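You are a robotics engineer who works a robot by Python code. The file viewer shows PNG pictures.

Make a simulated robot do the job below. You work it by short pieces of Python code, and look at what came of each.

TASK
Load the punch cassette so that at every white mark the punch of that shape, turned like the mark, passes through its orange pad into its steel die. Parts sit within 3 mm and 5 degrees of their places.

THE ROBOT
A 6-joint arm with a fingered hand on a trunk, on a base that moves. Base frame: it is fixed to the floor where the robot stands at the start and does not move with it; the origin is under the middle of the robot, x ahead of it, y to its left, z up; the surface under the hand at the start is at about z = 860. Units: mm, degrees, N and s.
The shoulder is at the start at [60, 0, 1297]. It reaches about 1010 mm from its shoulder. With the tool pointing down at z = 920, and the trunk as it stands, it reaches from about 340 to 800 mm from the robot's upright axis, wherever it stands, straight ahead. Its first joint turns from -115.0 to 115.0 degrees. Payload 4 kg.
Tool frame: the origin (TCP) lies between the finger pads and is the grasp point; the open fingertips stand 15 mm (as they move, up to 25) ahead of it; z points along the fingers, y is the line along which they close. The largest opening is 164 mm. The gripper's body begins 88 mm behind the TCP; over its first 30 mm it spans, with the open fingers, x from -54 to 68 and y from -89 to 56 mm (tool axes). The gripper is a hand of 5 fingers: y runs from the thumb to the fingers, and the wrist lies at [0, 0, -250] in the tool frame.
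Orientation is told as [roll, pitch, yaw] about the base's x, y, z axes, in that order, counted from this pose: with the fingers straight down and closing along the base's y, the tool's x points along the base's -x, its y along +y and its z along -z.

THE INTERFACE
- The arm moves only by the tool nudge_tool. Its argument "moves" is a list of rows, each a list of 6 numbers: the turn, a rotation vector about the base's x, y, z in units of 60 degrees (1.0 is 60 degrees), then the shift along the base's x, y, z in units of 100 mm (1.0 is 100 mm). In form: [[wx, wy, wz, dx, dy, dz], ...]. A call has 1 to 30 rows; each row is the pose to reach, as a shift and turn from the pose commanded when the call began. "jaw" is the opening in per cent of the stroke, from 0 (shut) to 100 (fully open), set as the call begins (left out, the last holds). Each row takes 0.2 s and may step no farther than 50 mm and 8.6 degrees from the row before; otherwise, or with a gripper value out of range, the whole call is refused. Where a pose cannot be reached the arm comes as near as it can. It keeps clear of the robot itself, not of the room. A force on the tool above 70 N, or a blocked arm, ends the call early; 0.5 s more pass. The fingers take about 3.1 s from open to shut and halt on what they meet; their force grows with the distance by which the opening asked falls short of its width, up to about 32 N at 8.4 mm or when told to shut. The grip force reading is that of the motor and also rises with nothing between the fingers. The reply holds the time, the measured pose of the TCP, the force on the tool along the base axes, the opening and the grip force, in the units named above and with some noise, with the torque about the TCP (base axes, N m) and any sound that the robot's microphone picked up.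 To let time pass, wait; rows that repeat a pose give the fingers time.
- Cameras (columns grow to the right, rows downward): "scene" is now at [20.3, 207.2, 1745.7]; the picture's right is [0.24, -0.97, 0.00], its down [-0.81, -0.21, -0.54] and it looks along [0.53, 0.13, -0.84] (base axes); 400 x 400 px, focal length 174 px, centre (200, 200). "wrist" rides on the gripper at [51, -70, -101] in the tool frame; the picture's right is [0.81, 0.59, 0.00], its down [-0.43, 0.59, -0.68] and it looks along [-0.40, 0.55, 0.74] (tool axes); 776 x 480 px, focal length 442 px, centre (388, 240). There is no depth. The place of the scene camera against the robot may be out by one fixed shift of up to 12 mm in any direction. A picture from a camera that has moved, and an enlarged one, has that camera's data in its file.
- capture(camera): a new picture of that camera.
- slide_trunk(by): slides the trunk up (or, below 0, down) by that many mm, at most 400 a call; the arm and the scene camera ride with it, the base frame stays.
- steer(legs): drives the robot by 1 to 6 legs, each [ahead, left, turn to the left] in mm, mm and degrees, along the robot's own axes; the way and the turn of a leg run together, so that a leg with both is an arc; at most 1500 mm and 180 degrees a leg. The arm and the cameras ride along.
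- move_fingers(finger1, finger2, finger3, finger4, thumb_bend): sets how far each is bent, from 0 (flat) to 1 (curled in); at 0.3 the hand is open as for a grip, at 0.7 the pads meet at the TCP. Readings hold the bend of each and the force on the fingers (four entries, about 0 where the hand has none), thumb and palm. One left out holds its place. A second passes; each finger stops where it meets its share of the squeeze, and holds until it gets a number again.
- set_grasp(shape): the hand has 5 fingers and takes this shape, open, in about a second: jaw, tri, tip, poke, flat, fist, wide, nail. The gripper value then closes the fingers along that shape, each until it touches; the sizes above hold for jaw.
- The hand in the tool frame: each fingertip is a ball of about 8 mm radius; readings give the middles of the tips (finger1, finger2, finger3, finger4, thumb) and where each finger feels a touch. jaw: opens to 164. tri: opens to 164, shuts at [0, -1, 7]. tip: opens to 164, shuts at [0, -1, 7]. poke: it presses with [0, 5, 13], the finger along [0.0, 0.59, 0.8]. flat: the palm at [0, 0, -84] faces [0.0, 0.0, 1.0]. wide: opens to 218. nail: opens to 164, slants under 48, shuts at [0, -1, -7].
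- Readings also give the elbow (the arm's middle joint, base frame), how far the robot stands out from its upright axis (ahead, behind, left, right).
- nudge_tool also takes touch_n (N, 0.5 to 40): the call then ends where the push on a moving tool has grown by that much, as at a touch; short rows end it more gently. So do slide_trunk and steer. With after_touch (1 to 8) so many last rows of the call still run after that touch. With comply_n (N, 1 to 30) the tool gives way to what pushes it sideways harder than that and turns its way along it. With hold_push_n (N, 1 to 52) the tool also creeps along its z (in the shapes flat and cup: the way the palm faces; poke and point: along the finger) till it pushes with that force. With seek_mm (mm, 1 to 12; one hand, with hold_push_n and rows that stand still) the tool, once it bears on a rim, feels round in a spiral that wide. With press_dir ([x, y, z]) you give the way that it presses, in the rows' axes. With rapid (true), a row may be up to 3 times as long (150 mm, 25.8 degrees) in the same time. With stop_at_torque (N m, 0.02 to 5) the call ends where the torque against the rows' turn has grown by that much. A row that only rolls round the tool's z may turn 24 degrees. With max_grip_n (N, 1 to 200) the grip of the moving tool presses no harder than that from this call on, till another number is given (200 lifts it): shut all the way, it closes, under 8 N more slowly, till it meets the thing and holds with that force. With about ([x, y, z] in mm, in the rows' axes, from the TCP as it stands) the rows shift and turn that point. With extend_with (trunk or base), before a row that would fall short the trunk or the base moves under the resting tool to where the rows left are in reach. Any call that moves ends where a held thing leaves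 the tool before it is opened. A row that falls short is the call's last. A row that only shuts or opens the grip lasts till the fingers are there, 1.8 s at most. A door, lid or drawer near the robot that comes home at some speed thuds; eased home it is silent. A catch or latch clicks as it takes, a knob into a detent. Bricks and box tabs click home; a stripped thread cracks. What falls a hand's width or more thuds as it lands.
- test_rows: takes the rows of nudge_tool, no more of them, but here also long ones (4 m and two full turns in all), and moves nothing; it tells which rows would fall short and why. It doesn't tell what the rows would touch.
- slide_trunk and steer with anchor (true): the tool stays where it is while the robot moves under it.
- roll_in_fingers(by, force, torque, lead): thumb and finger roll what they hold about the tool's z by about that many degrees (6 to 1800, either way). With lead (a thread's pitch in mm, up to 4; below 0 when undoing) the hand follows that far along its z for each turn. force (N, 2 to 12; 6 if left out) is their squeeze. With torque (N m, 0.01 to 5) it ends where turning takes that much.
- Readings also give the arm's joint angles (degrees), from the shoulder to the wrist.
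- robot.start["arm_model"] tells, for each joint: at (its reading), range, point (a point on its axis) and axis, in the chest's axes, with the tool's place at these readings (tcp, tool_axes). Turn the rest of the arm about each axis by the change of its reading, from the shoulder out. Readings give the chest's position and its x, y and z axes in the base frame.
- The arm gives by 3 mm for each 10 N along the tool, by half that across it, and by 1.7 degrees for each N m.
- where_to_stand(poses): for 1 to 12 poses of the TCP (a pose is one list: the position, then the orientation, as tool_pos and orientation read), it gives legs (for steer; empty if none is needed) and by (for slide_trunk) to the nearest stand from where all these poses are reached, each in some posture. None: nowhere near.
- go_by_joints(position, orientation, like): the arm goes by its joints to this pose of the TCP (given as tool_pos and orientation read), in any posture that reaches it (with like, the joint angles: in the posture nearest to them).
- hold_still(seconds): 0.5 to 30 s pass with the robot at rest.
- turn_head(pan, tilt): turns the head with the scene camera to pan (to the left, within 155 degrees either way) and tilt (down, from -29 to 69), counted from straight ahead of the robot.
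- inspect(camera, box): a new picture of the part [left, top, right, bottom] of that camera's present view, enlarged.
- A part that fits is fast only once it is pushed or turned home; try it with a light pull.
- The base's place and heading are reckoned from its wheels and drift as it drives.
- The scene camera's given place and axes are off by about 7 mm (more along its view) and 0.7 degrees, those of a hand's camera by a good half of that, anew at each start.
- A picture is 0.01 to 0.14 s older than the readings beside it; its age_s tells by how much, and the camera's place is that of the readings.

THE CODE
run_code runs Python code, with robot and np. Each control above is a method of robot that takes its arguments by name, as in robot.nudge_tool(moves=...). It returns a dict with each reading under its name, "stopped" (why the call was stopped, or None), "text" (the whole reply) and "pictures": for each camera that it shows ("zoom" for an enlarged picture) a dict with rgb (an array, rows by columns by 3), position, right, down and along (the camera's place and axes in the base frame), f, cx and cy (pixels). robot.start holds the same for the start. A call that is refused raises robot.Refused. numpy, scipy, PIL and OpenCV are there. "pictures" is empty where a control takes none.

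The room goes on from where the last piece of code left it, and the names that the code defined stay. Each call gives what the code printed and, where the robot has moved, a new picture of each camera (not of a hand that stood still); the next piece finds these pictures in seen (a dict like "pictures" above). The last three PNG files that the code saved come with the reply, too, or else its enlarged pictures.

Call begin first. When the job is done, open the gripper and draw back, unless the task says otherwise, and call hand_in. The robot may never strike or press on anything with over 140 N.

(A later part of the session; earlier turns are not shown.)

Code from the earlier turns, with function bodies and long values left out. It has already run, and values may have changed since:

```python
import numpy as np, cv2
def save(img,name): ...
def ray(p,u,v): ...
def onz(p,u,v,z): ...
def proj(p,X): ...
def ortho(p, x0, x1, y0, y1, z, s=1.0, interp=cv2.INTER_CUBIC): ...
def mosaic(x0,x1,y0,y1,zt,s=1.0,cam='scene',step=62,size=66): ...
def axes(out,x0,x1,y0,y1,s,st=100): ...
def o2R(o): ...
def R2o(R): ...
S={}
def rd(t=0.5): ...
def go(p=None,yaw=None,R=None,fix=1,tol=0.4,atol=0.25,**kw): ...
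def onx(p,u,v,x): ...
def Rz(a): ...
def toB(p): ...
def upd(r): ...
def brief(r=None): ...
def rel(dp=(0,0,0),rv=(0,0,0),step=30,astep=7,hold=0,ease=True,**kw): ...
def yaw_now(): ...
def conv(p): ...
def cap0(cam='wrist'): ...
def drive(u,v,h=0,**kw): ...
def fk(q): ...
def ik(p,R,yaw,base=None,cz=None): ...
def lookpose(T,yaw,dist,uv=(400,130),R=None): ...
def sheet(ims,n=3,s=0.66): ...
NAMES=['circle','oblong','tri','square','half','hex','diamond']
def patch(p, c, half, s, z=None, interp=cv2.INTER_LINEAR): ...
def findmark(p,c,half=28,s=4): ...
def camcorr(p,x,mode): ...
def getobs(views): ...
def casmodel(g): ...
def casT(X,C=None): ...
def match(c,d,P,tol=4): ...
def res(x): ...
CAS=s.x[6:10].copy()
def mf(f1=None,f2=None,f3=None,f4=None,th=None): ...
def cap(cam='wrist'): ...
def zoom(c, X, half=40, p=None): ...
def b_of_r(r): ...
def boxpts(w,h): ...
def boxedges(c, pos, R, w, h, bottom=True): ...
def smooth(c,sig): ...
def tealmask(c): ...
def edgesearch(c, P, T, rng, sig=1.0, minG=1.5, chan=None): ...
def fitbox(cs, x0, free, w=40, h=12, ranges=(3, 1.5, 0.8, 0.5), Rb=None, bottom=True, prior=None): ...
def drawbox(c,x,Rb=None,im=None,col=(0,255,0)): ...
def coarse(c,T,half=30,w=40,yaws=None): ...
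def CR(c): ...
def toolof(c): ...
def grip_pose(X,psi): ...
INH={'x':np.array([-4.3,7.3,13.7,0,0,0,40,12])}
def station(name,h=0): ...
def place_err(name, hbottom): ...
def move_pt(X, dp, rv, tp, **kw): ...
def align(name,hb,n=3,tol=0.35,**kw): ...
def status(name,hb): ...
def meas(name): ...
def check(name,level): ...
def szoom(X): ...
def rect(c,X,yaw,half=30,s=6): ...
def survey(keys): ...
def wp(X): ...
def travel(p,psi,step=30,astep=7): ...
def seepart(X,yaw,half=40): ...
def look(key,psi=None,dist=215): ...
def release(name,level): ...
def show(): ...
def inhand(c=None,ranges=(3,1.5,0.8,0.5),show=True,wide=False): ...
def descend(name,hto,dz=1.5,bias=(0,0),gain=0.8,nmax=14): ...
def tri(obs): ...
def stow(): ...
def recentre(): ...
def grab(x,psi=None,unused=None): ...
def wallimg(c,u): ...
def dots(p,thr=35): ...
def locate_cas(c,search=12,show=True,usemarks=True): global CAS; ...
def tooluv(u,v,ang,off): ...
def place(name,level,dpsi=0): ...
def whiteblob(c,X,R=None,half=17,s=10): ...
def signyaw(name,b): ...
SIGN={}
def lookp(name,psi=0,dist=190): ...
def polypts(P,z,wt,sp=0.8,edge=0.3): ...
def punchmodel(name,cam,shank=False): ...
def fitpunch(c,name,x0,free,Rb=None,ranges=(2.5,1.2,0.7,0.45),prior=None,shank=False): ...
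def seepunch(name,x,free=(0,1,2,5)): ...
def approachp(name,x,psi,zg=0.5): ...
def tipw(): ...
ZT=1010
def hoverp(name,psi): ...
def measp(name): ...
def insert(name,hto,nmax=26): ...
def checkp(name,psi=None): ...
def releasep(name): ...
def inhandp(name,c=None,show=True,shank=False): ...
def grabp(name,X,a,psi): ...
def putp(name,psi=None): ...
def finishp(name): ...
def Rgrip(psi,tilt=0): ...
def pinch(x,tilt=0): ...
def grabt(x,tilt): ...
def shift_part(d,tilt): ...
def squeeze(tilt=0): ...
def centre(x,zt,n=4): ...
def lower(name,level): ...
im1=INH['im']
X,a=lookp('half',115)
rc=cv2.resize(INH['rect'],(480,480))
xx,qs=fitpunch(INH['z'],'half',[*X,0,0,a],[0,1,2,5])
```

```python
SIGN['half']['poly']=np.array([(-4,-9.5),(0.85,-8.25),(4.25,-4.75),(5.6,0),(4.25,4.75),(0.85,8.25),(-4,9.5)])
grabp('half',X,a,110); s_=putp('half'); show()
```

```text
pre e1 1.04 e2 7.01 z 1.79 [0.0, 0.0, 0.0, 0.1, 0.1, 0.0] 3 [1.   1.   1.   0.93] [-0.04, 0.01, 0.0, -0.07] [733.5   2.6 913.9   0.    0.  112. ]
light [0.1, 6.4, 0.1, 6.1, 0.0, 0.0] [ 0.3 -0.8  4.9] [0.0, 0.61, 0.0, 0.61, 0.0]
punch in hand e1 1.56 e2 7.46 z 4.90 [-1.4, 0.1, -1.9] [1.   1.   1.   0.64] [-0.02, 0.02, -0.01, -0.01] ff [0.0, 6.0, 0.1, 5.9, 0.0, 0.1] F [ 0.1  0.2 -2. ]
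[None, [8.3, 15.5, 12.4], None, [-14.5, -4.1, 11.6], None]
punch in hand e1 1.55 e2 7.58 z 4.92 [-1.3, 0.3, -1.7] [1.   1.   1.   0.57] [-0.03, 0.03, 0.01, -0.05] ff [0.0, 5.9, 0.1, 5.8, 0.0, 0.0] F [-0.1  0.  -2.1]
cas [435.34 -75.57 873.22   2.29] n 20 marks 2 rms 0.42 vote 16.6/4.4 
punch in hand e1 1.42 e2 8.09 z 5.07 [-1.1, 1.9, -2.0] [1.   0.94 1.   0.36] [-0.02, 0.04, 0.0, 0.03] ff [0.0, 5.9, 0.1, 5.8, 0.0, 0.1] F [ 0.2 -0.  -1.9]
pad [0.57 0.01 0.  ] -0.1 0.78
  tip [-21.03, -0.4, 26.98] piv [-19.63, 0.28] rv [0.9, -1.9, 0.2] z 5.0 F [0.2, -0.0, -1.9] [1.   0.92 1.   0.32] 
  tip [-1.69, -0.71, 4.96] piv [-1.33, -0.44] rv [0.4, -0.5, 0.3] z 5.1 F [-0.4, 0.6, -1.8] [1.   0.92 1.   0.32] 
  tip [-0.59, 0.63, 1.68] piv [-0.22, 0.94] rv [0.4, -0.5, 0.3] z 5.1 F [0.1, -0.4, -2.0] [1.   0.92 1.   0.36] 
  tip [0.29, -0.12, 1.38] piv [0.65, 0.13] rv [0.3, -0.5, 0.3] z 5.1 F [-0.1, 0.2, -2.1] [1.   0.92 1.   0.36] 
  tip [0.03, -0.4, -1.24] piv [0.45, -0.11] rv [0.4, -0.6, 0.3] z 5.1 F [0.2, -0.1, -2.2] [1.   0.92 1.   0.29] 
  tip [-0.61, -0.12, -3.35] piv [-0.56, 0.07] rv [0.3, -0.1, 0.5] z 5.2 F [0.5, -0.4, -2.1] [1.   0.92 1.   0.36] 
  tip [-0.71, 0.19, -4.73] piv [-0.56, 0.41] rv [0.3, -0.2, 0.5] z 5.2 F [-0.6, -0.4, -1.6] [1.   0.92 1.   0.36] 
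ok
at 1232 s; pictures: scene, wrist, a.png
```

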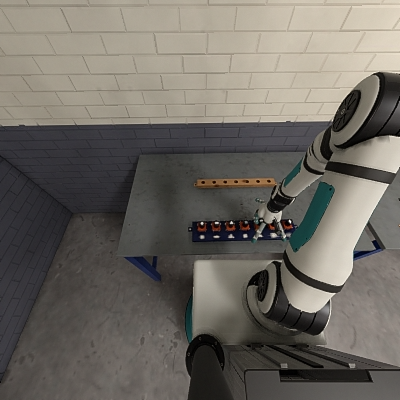

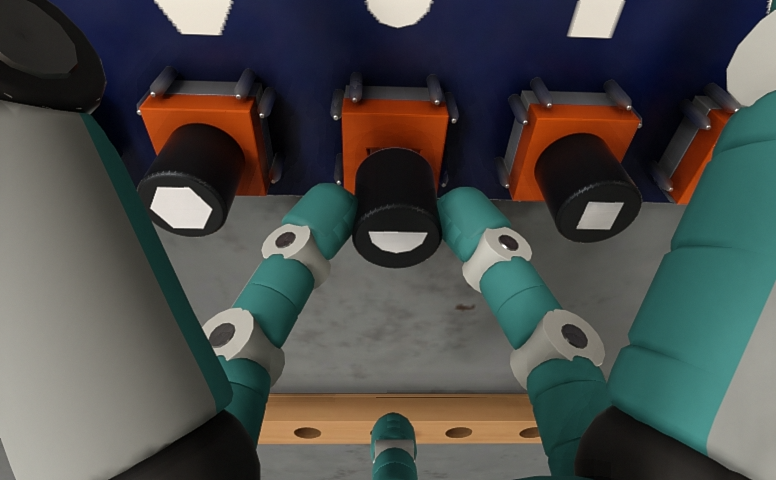

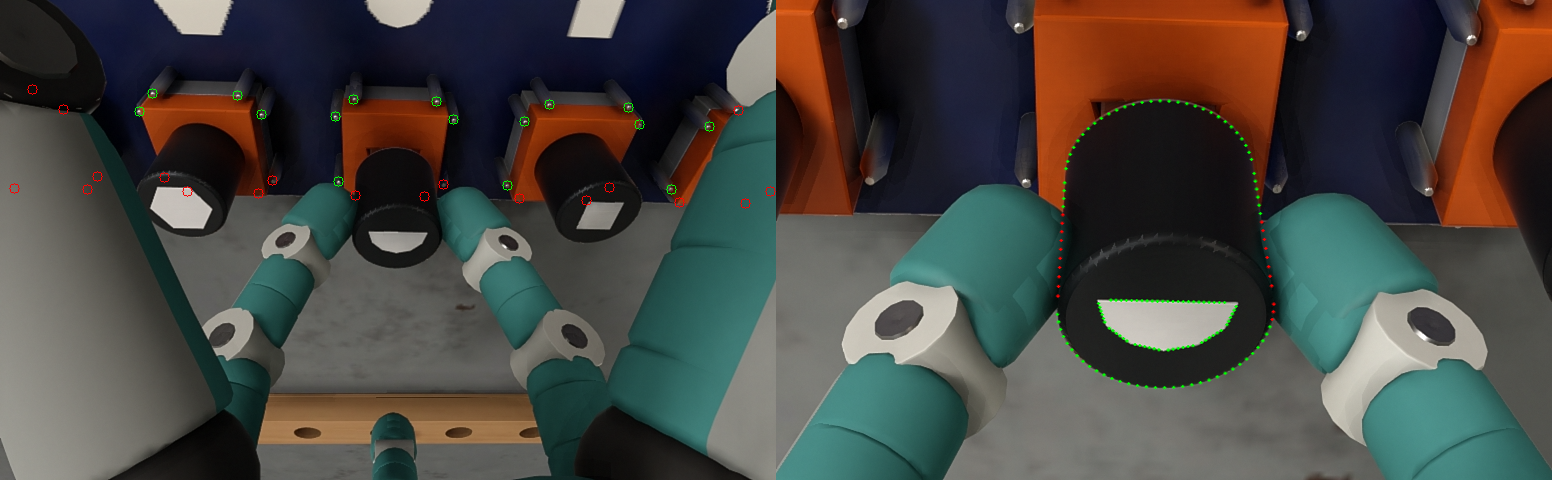

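```python
finishp('half')
rel([0,0,ZT-S['p'][2]],step=15); mf(f2=0.3,f4=0.3); rd(0.6)
ims=[]
for n in NAMES:
    T=station(n,30); p,R=lookpose(T,CAS[3]-54,235,(392,150)); p[0]=max(p[0],S['base'][0]+385); p[2]=max(p[2],990)
    go(p,yaw=CAS[3]-54,fix=0,hold=2); rd(); checkp(n)
    c=cap(); Tp=station(n,24); zz=zoom(c,Tp,45); xb,e,q=fitbox([zz],[*Tp,0,0,CAS[3]],[0,1,2,5],ranges=(2,1,0.5)); print('   pad',(xb[:3]-Tp).round(2),round(xb[5]-CAS[3],1),round(q,2))
    ims.append(zoom(c,station(n,20)+[-8,0,0],62)['rgb'][:,188:588])
save(sheet(ims,4,1),'a.png')
```

```text
tip [-0.71, 0.2, -4.73] piv [-0.56, 0.41] rv [0.3, -0.2, 0.5] z 5.2 F [-0.6, -0.4, -1.6] [1.   0.94 1.   0.36] 
  tip [0.13, -0.44, -7.94] piv [1.45, -0.18] rv [0.4, -1.8, 0.5] z 5.3 F [-0.0, -0.1, -2.1] [1.   0.94 1.   0.36] 
  tip [-0.75, -0.72, -8.78] piv [-0.76, -0.48] rv [0.3, 0.0, 0.5] z 5.2 F [0.3, -0.2, -2.1] [1.   0.92 1.   0.36] 
  tip [-0.24, 0.52, -12.06] piv [0.23, 0.71] rv [0.3, -0.6, 0.3] z 5.3 F [-0.3, -0.2, -2.3] [1.   0.92 1.   0.36] 
  tip [-0.11, 0.0, -15.53] piv [0.36, -0.24] rv [-0.3, -0.7, 0.3] z 5.3 F [0.5, 0.6, -1.6] [1.   0.94 1.   0.36] 
  tip [-0.15, -0.0, -16.6] piv [-0.63, -0.04] rv [-0.1, 0.7, 0.4] z 5.2 F [-0.0, 0.1, -1.3] [1.   0.92 1.   0.32] 
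  tip [-0.13, -0.05, -18.29] piv [0.09, -0.29] rv [-0.3, -0.3, 0.3] z 5.2 F [-0.4, 0.1, -2.2] [1.   0.94 1.   0.36] 
ok
stopped in row 5: the force on the tool changed by as much as was asked; the commanded pose now lies on the row's line, as far along as the tool got
  tip [0.1, -0.21, -19.44] piv [0.1, 0.08] rv [0.4, 0.0, 0.9] z 4.6 F [-0.7, 0.0, 0.1] [1.   0.92 1.   0.32] 
[0.1, 0.0, 0.1, 0.0, 0.1, 0.0]
cas [435.65 -73.86 873.31   2.2 ] n 18 marks 2 rms 0.34 vote 23.4/2.3 
punch seat half [ 0.74  0.17 -0.2 ] [-0.2 -0.1 -1. ] [1. 1. 1. 1.] sign yaw -0.7
cas [437.53 -74.77 873.72   2.23] n 14 marks 0 rms 0.25 vote 14.9/1.9 
punch seat circle [ 0.85 -0.25 -1.54] [-0.2  0.2  0. ] [1. 1. 1. 1.] sign yaw 0.0
   pad [ 0.13 -0.19 -0.32] 0.1 0.85
cas [437.21 -74.37 873.24   2.25] n 20 marks 0 rms 0.37 vote 20.4/1.0 
punch seat oblong [ 0.97 -0.01 -0.74] [-0.3  0.  -0.4] [1. 1. 1. 1.] sign yaw 0.2
   pad [0.28 0.06 0.14] 0.1 0.84
cas [436.24 -75.55 873.24   2.31] n 23 marks 0 rms 0.42 vote 23.6/1.2 
punch seat tri [ 0.38  0.22 -0.43] [-0.4  0.  -0.1] [1.   0.97 1.   1.  ] sign yaw 0.1
   pad [0.14 0.48 0.34] 0.4 0.86
cas [435.28 -75.13 874.21   2.16] n 20 marks 0 rms 0.29 vote 22.6/1.9 
punch seat square [ 0.96 -0.18 -0.59] [-0.1 -0.  -0.1] [1.   1.   0.97 1.  ] sign yaw -0.2
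   pad [ 0.05 -0.02  0.4 ] 0.1 0.86
cas [434.58 -74.82 872.86   2.23] n 20 marks 3 rms 0.24 vote 26.2/0.0 
punch seat half [ 0.65  0.2  -0.04] [-0.2 -0.2 -0.8] [1.   0.97 0.97 1.  ] sign yaw -0.6
   pad [ 0.21 -0.04  0.63] 0.0 0.86
cas [436.51 -75.33 872.4    2.18] n 19 marks 2 rms 0.29 vote 24.2/1.0 
punch seat hex [0.55 0.04 0.27] [-0.3 -0.3 -0.2] [1.   1.   0.97 1.  ] sign yaw -0.1
   pad [0.18 0.15 0.65] -0.0 0.85
cas [435.55 -73.68 872.73   2.26] n 16 marks 2 rms 0.27 vote 20.8/1.8 
punch seat diamond [0.29 0.18 0.01] [-0.2  0.  -0.6] [1.   0.97 1.   1.  ] sign yaw -0.5
   pad [-0.23 -0.25  0.91] 0.1 0.86
at 1262 s; pictures: scene, wrist, a.png
```

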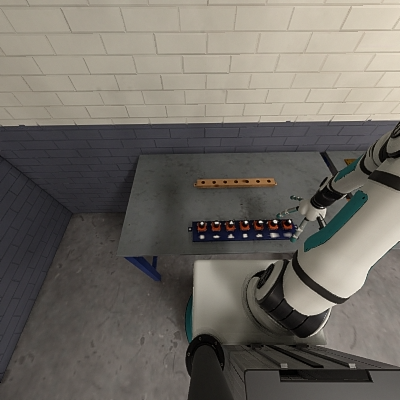

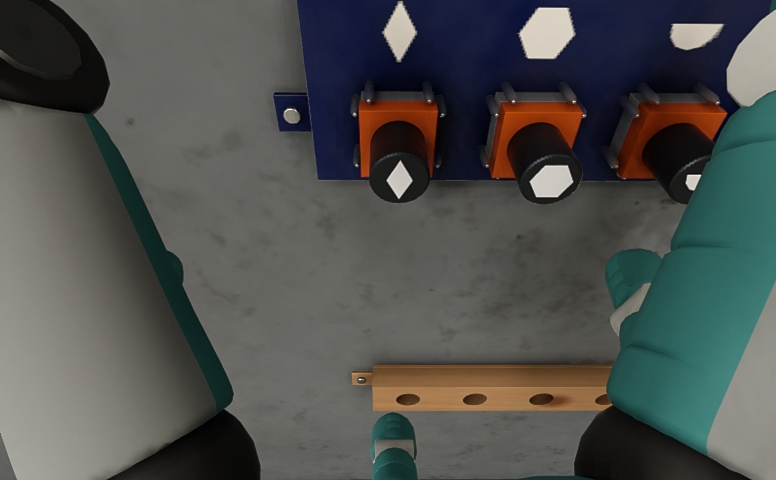

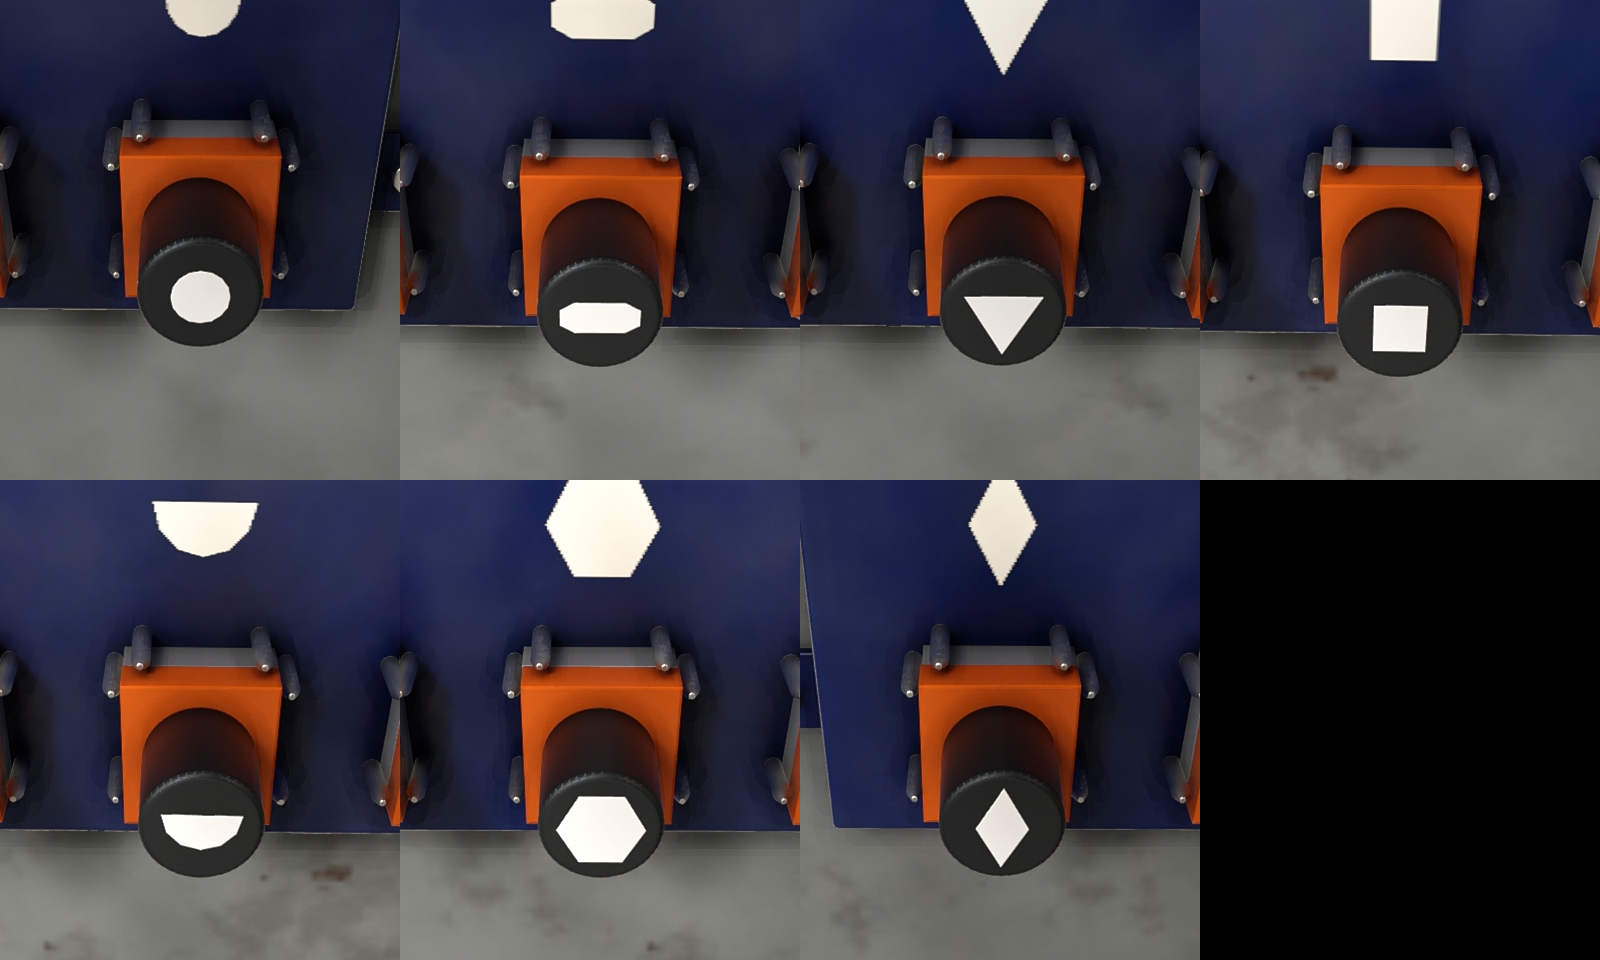

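```python
go([520,-400,1150],yaw=-90,fix=0)
upd(robot.set_grasp(shape='jaw')); rd(2); print(brief())
c=cap0('scene'); uv=proj(c,station('square',20))
z=robot.inspect(camera='scene',box=[int(uv[0]-70),int(uv[1]-85),int(uv[0]+70),int(uv[1]+55)])['pictures']['zoom']
save(cv2.resize(z['rgb'],None,fx=2.2,fy=2.2,interpolation=cv2.INTER_CUBIC),'a.png')
```

```text
t=1267 p=[519.8, -400.0, 1149.9] o=[-0.4, 0.1, -90.3] F=[0.0, -0.1, -0.0] M=[-0.0, -0.02, -0.01] open=163.1 grip=0.1 q=[39.5, 28.5, 0.0, 94.6, -0.2, 57.2, -39.0] stop=None
at 1267 s; pictures: scene, wrist, a.png
```

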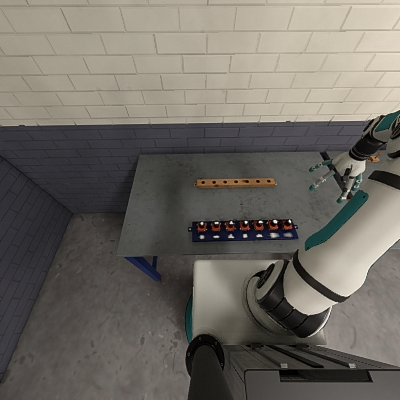

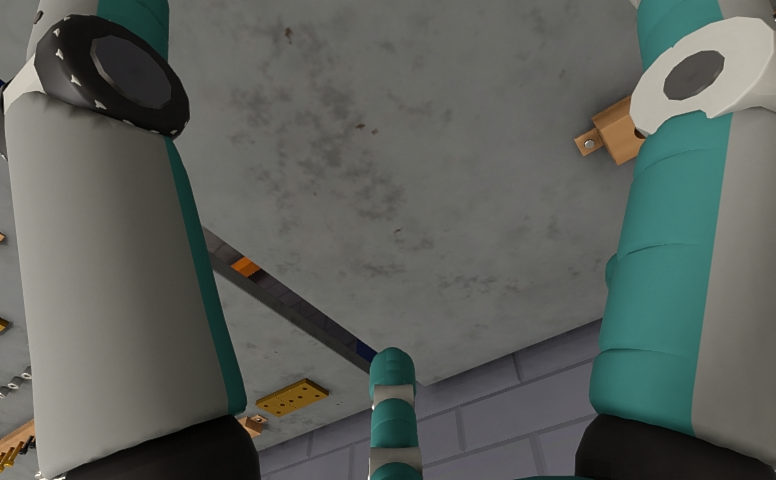

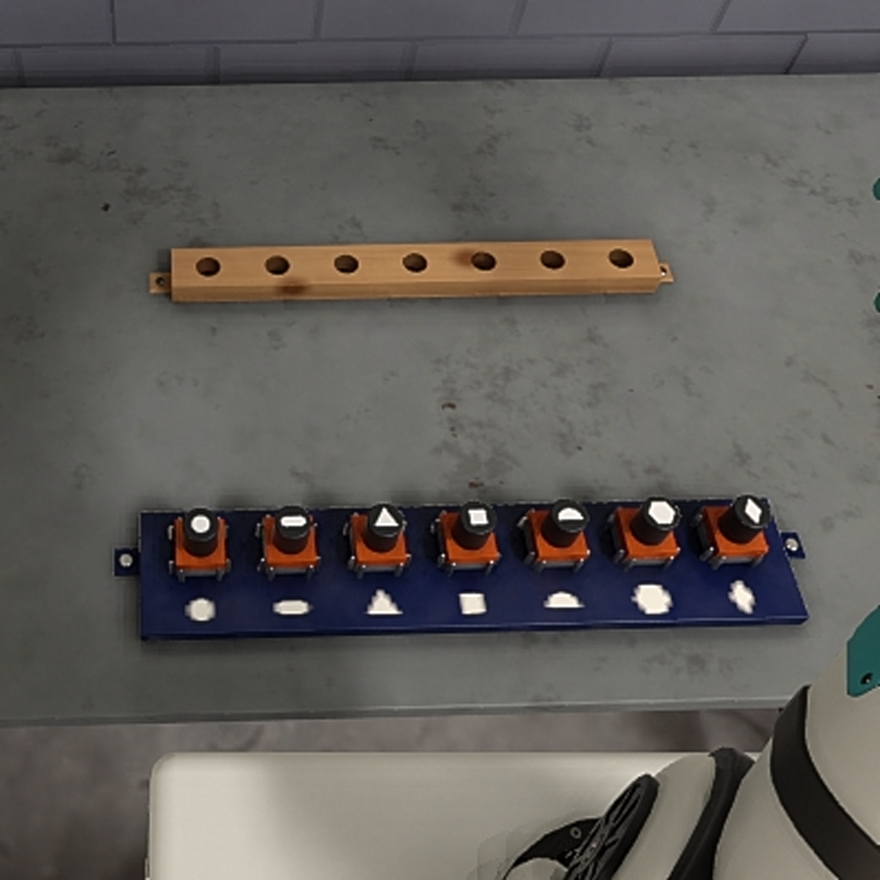

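Request:
hand_in()

```text
Handed in.
```

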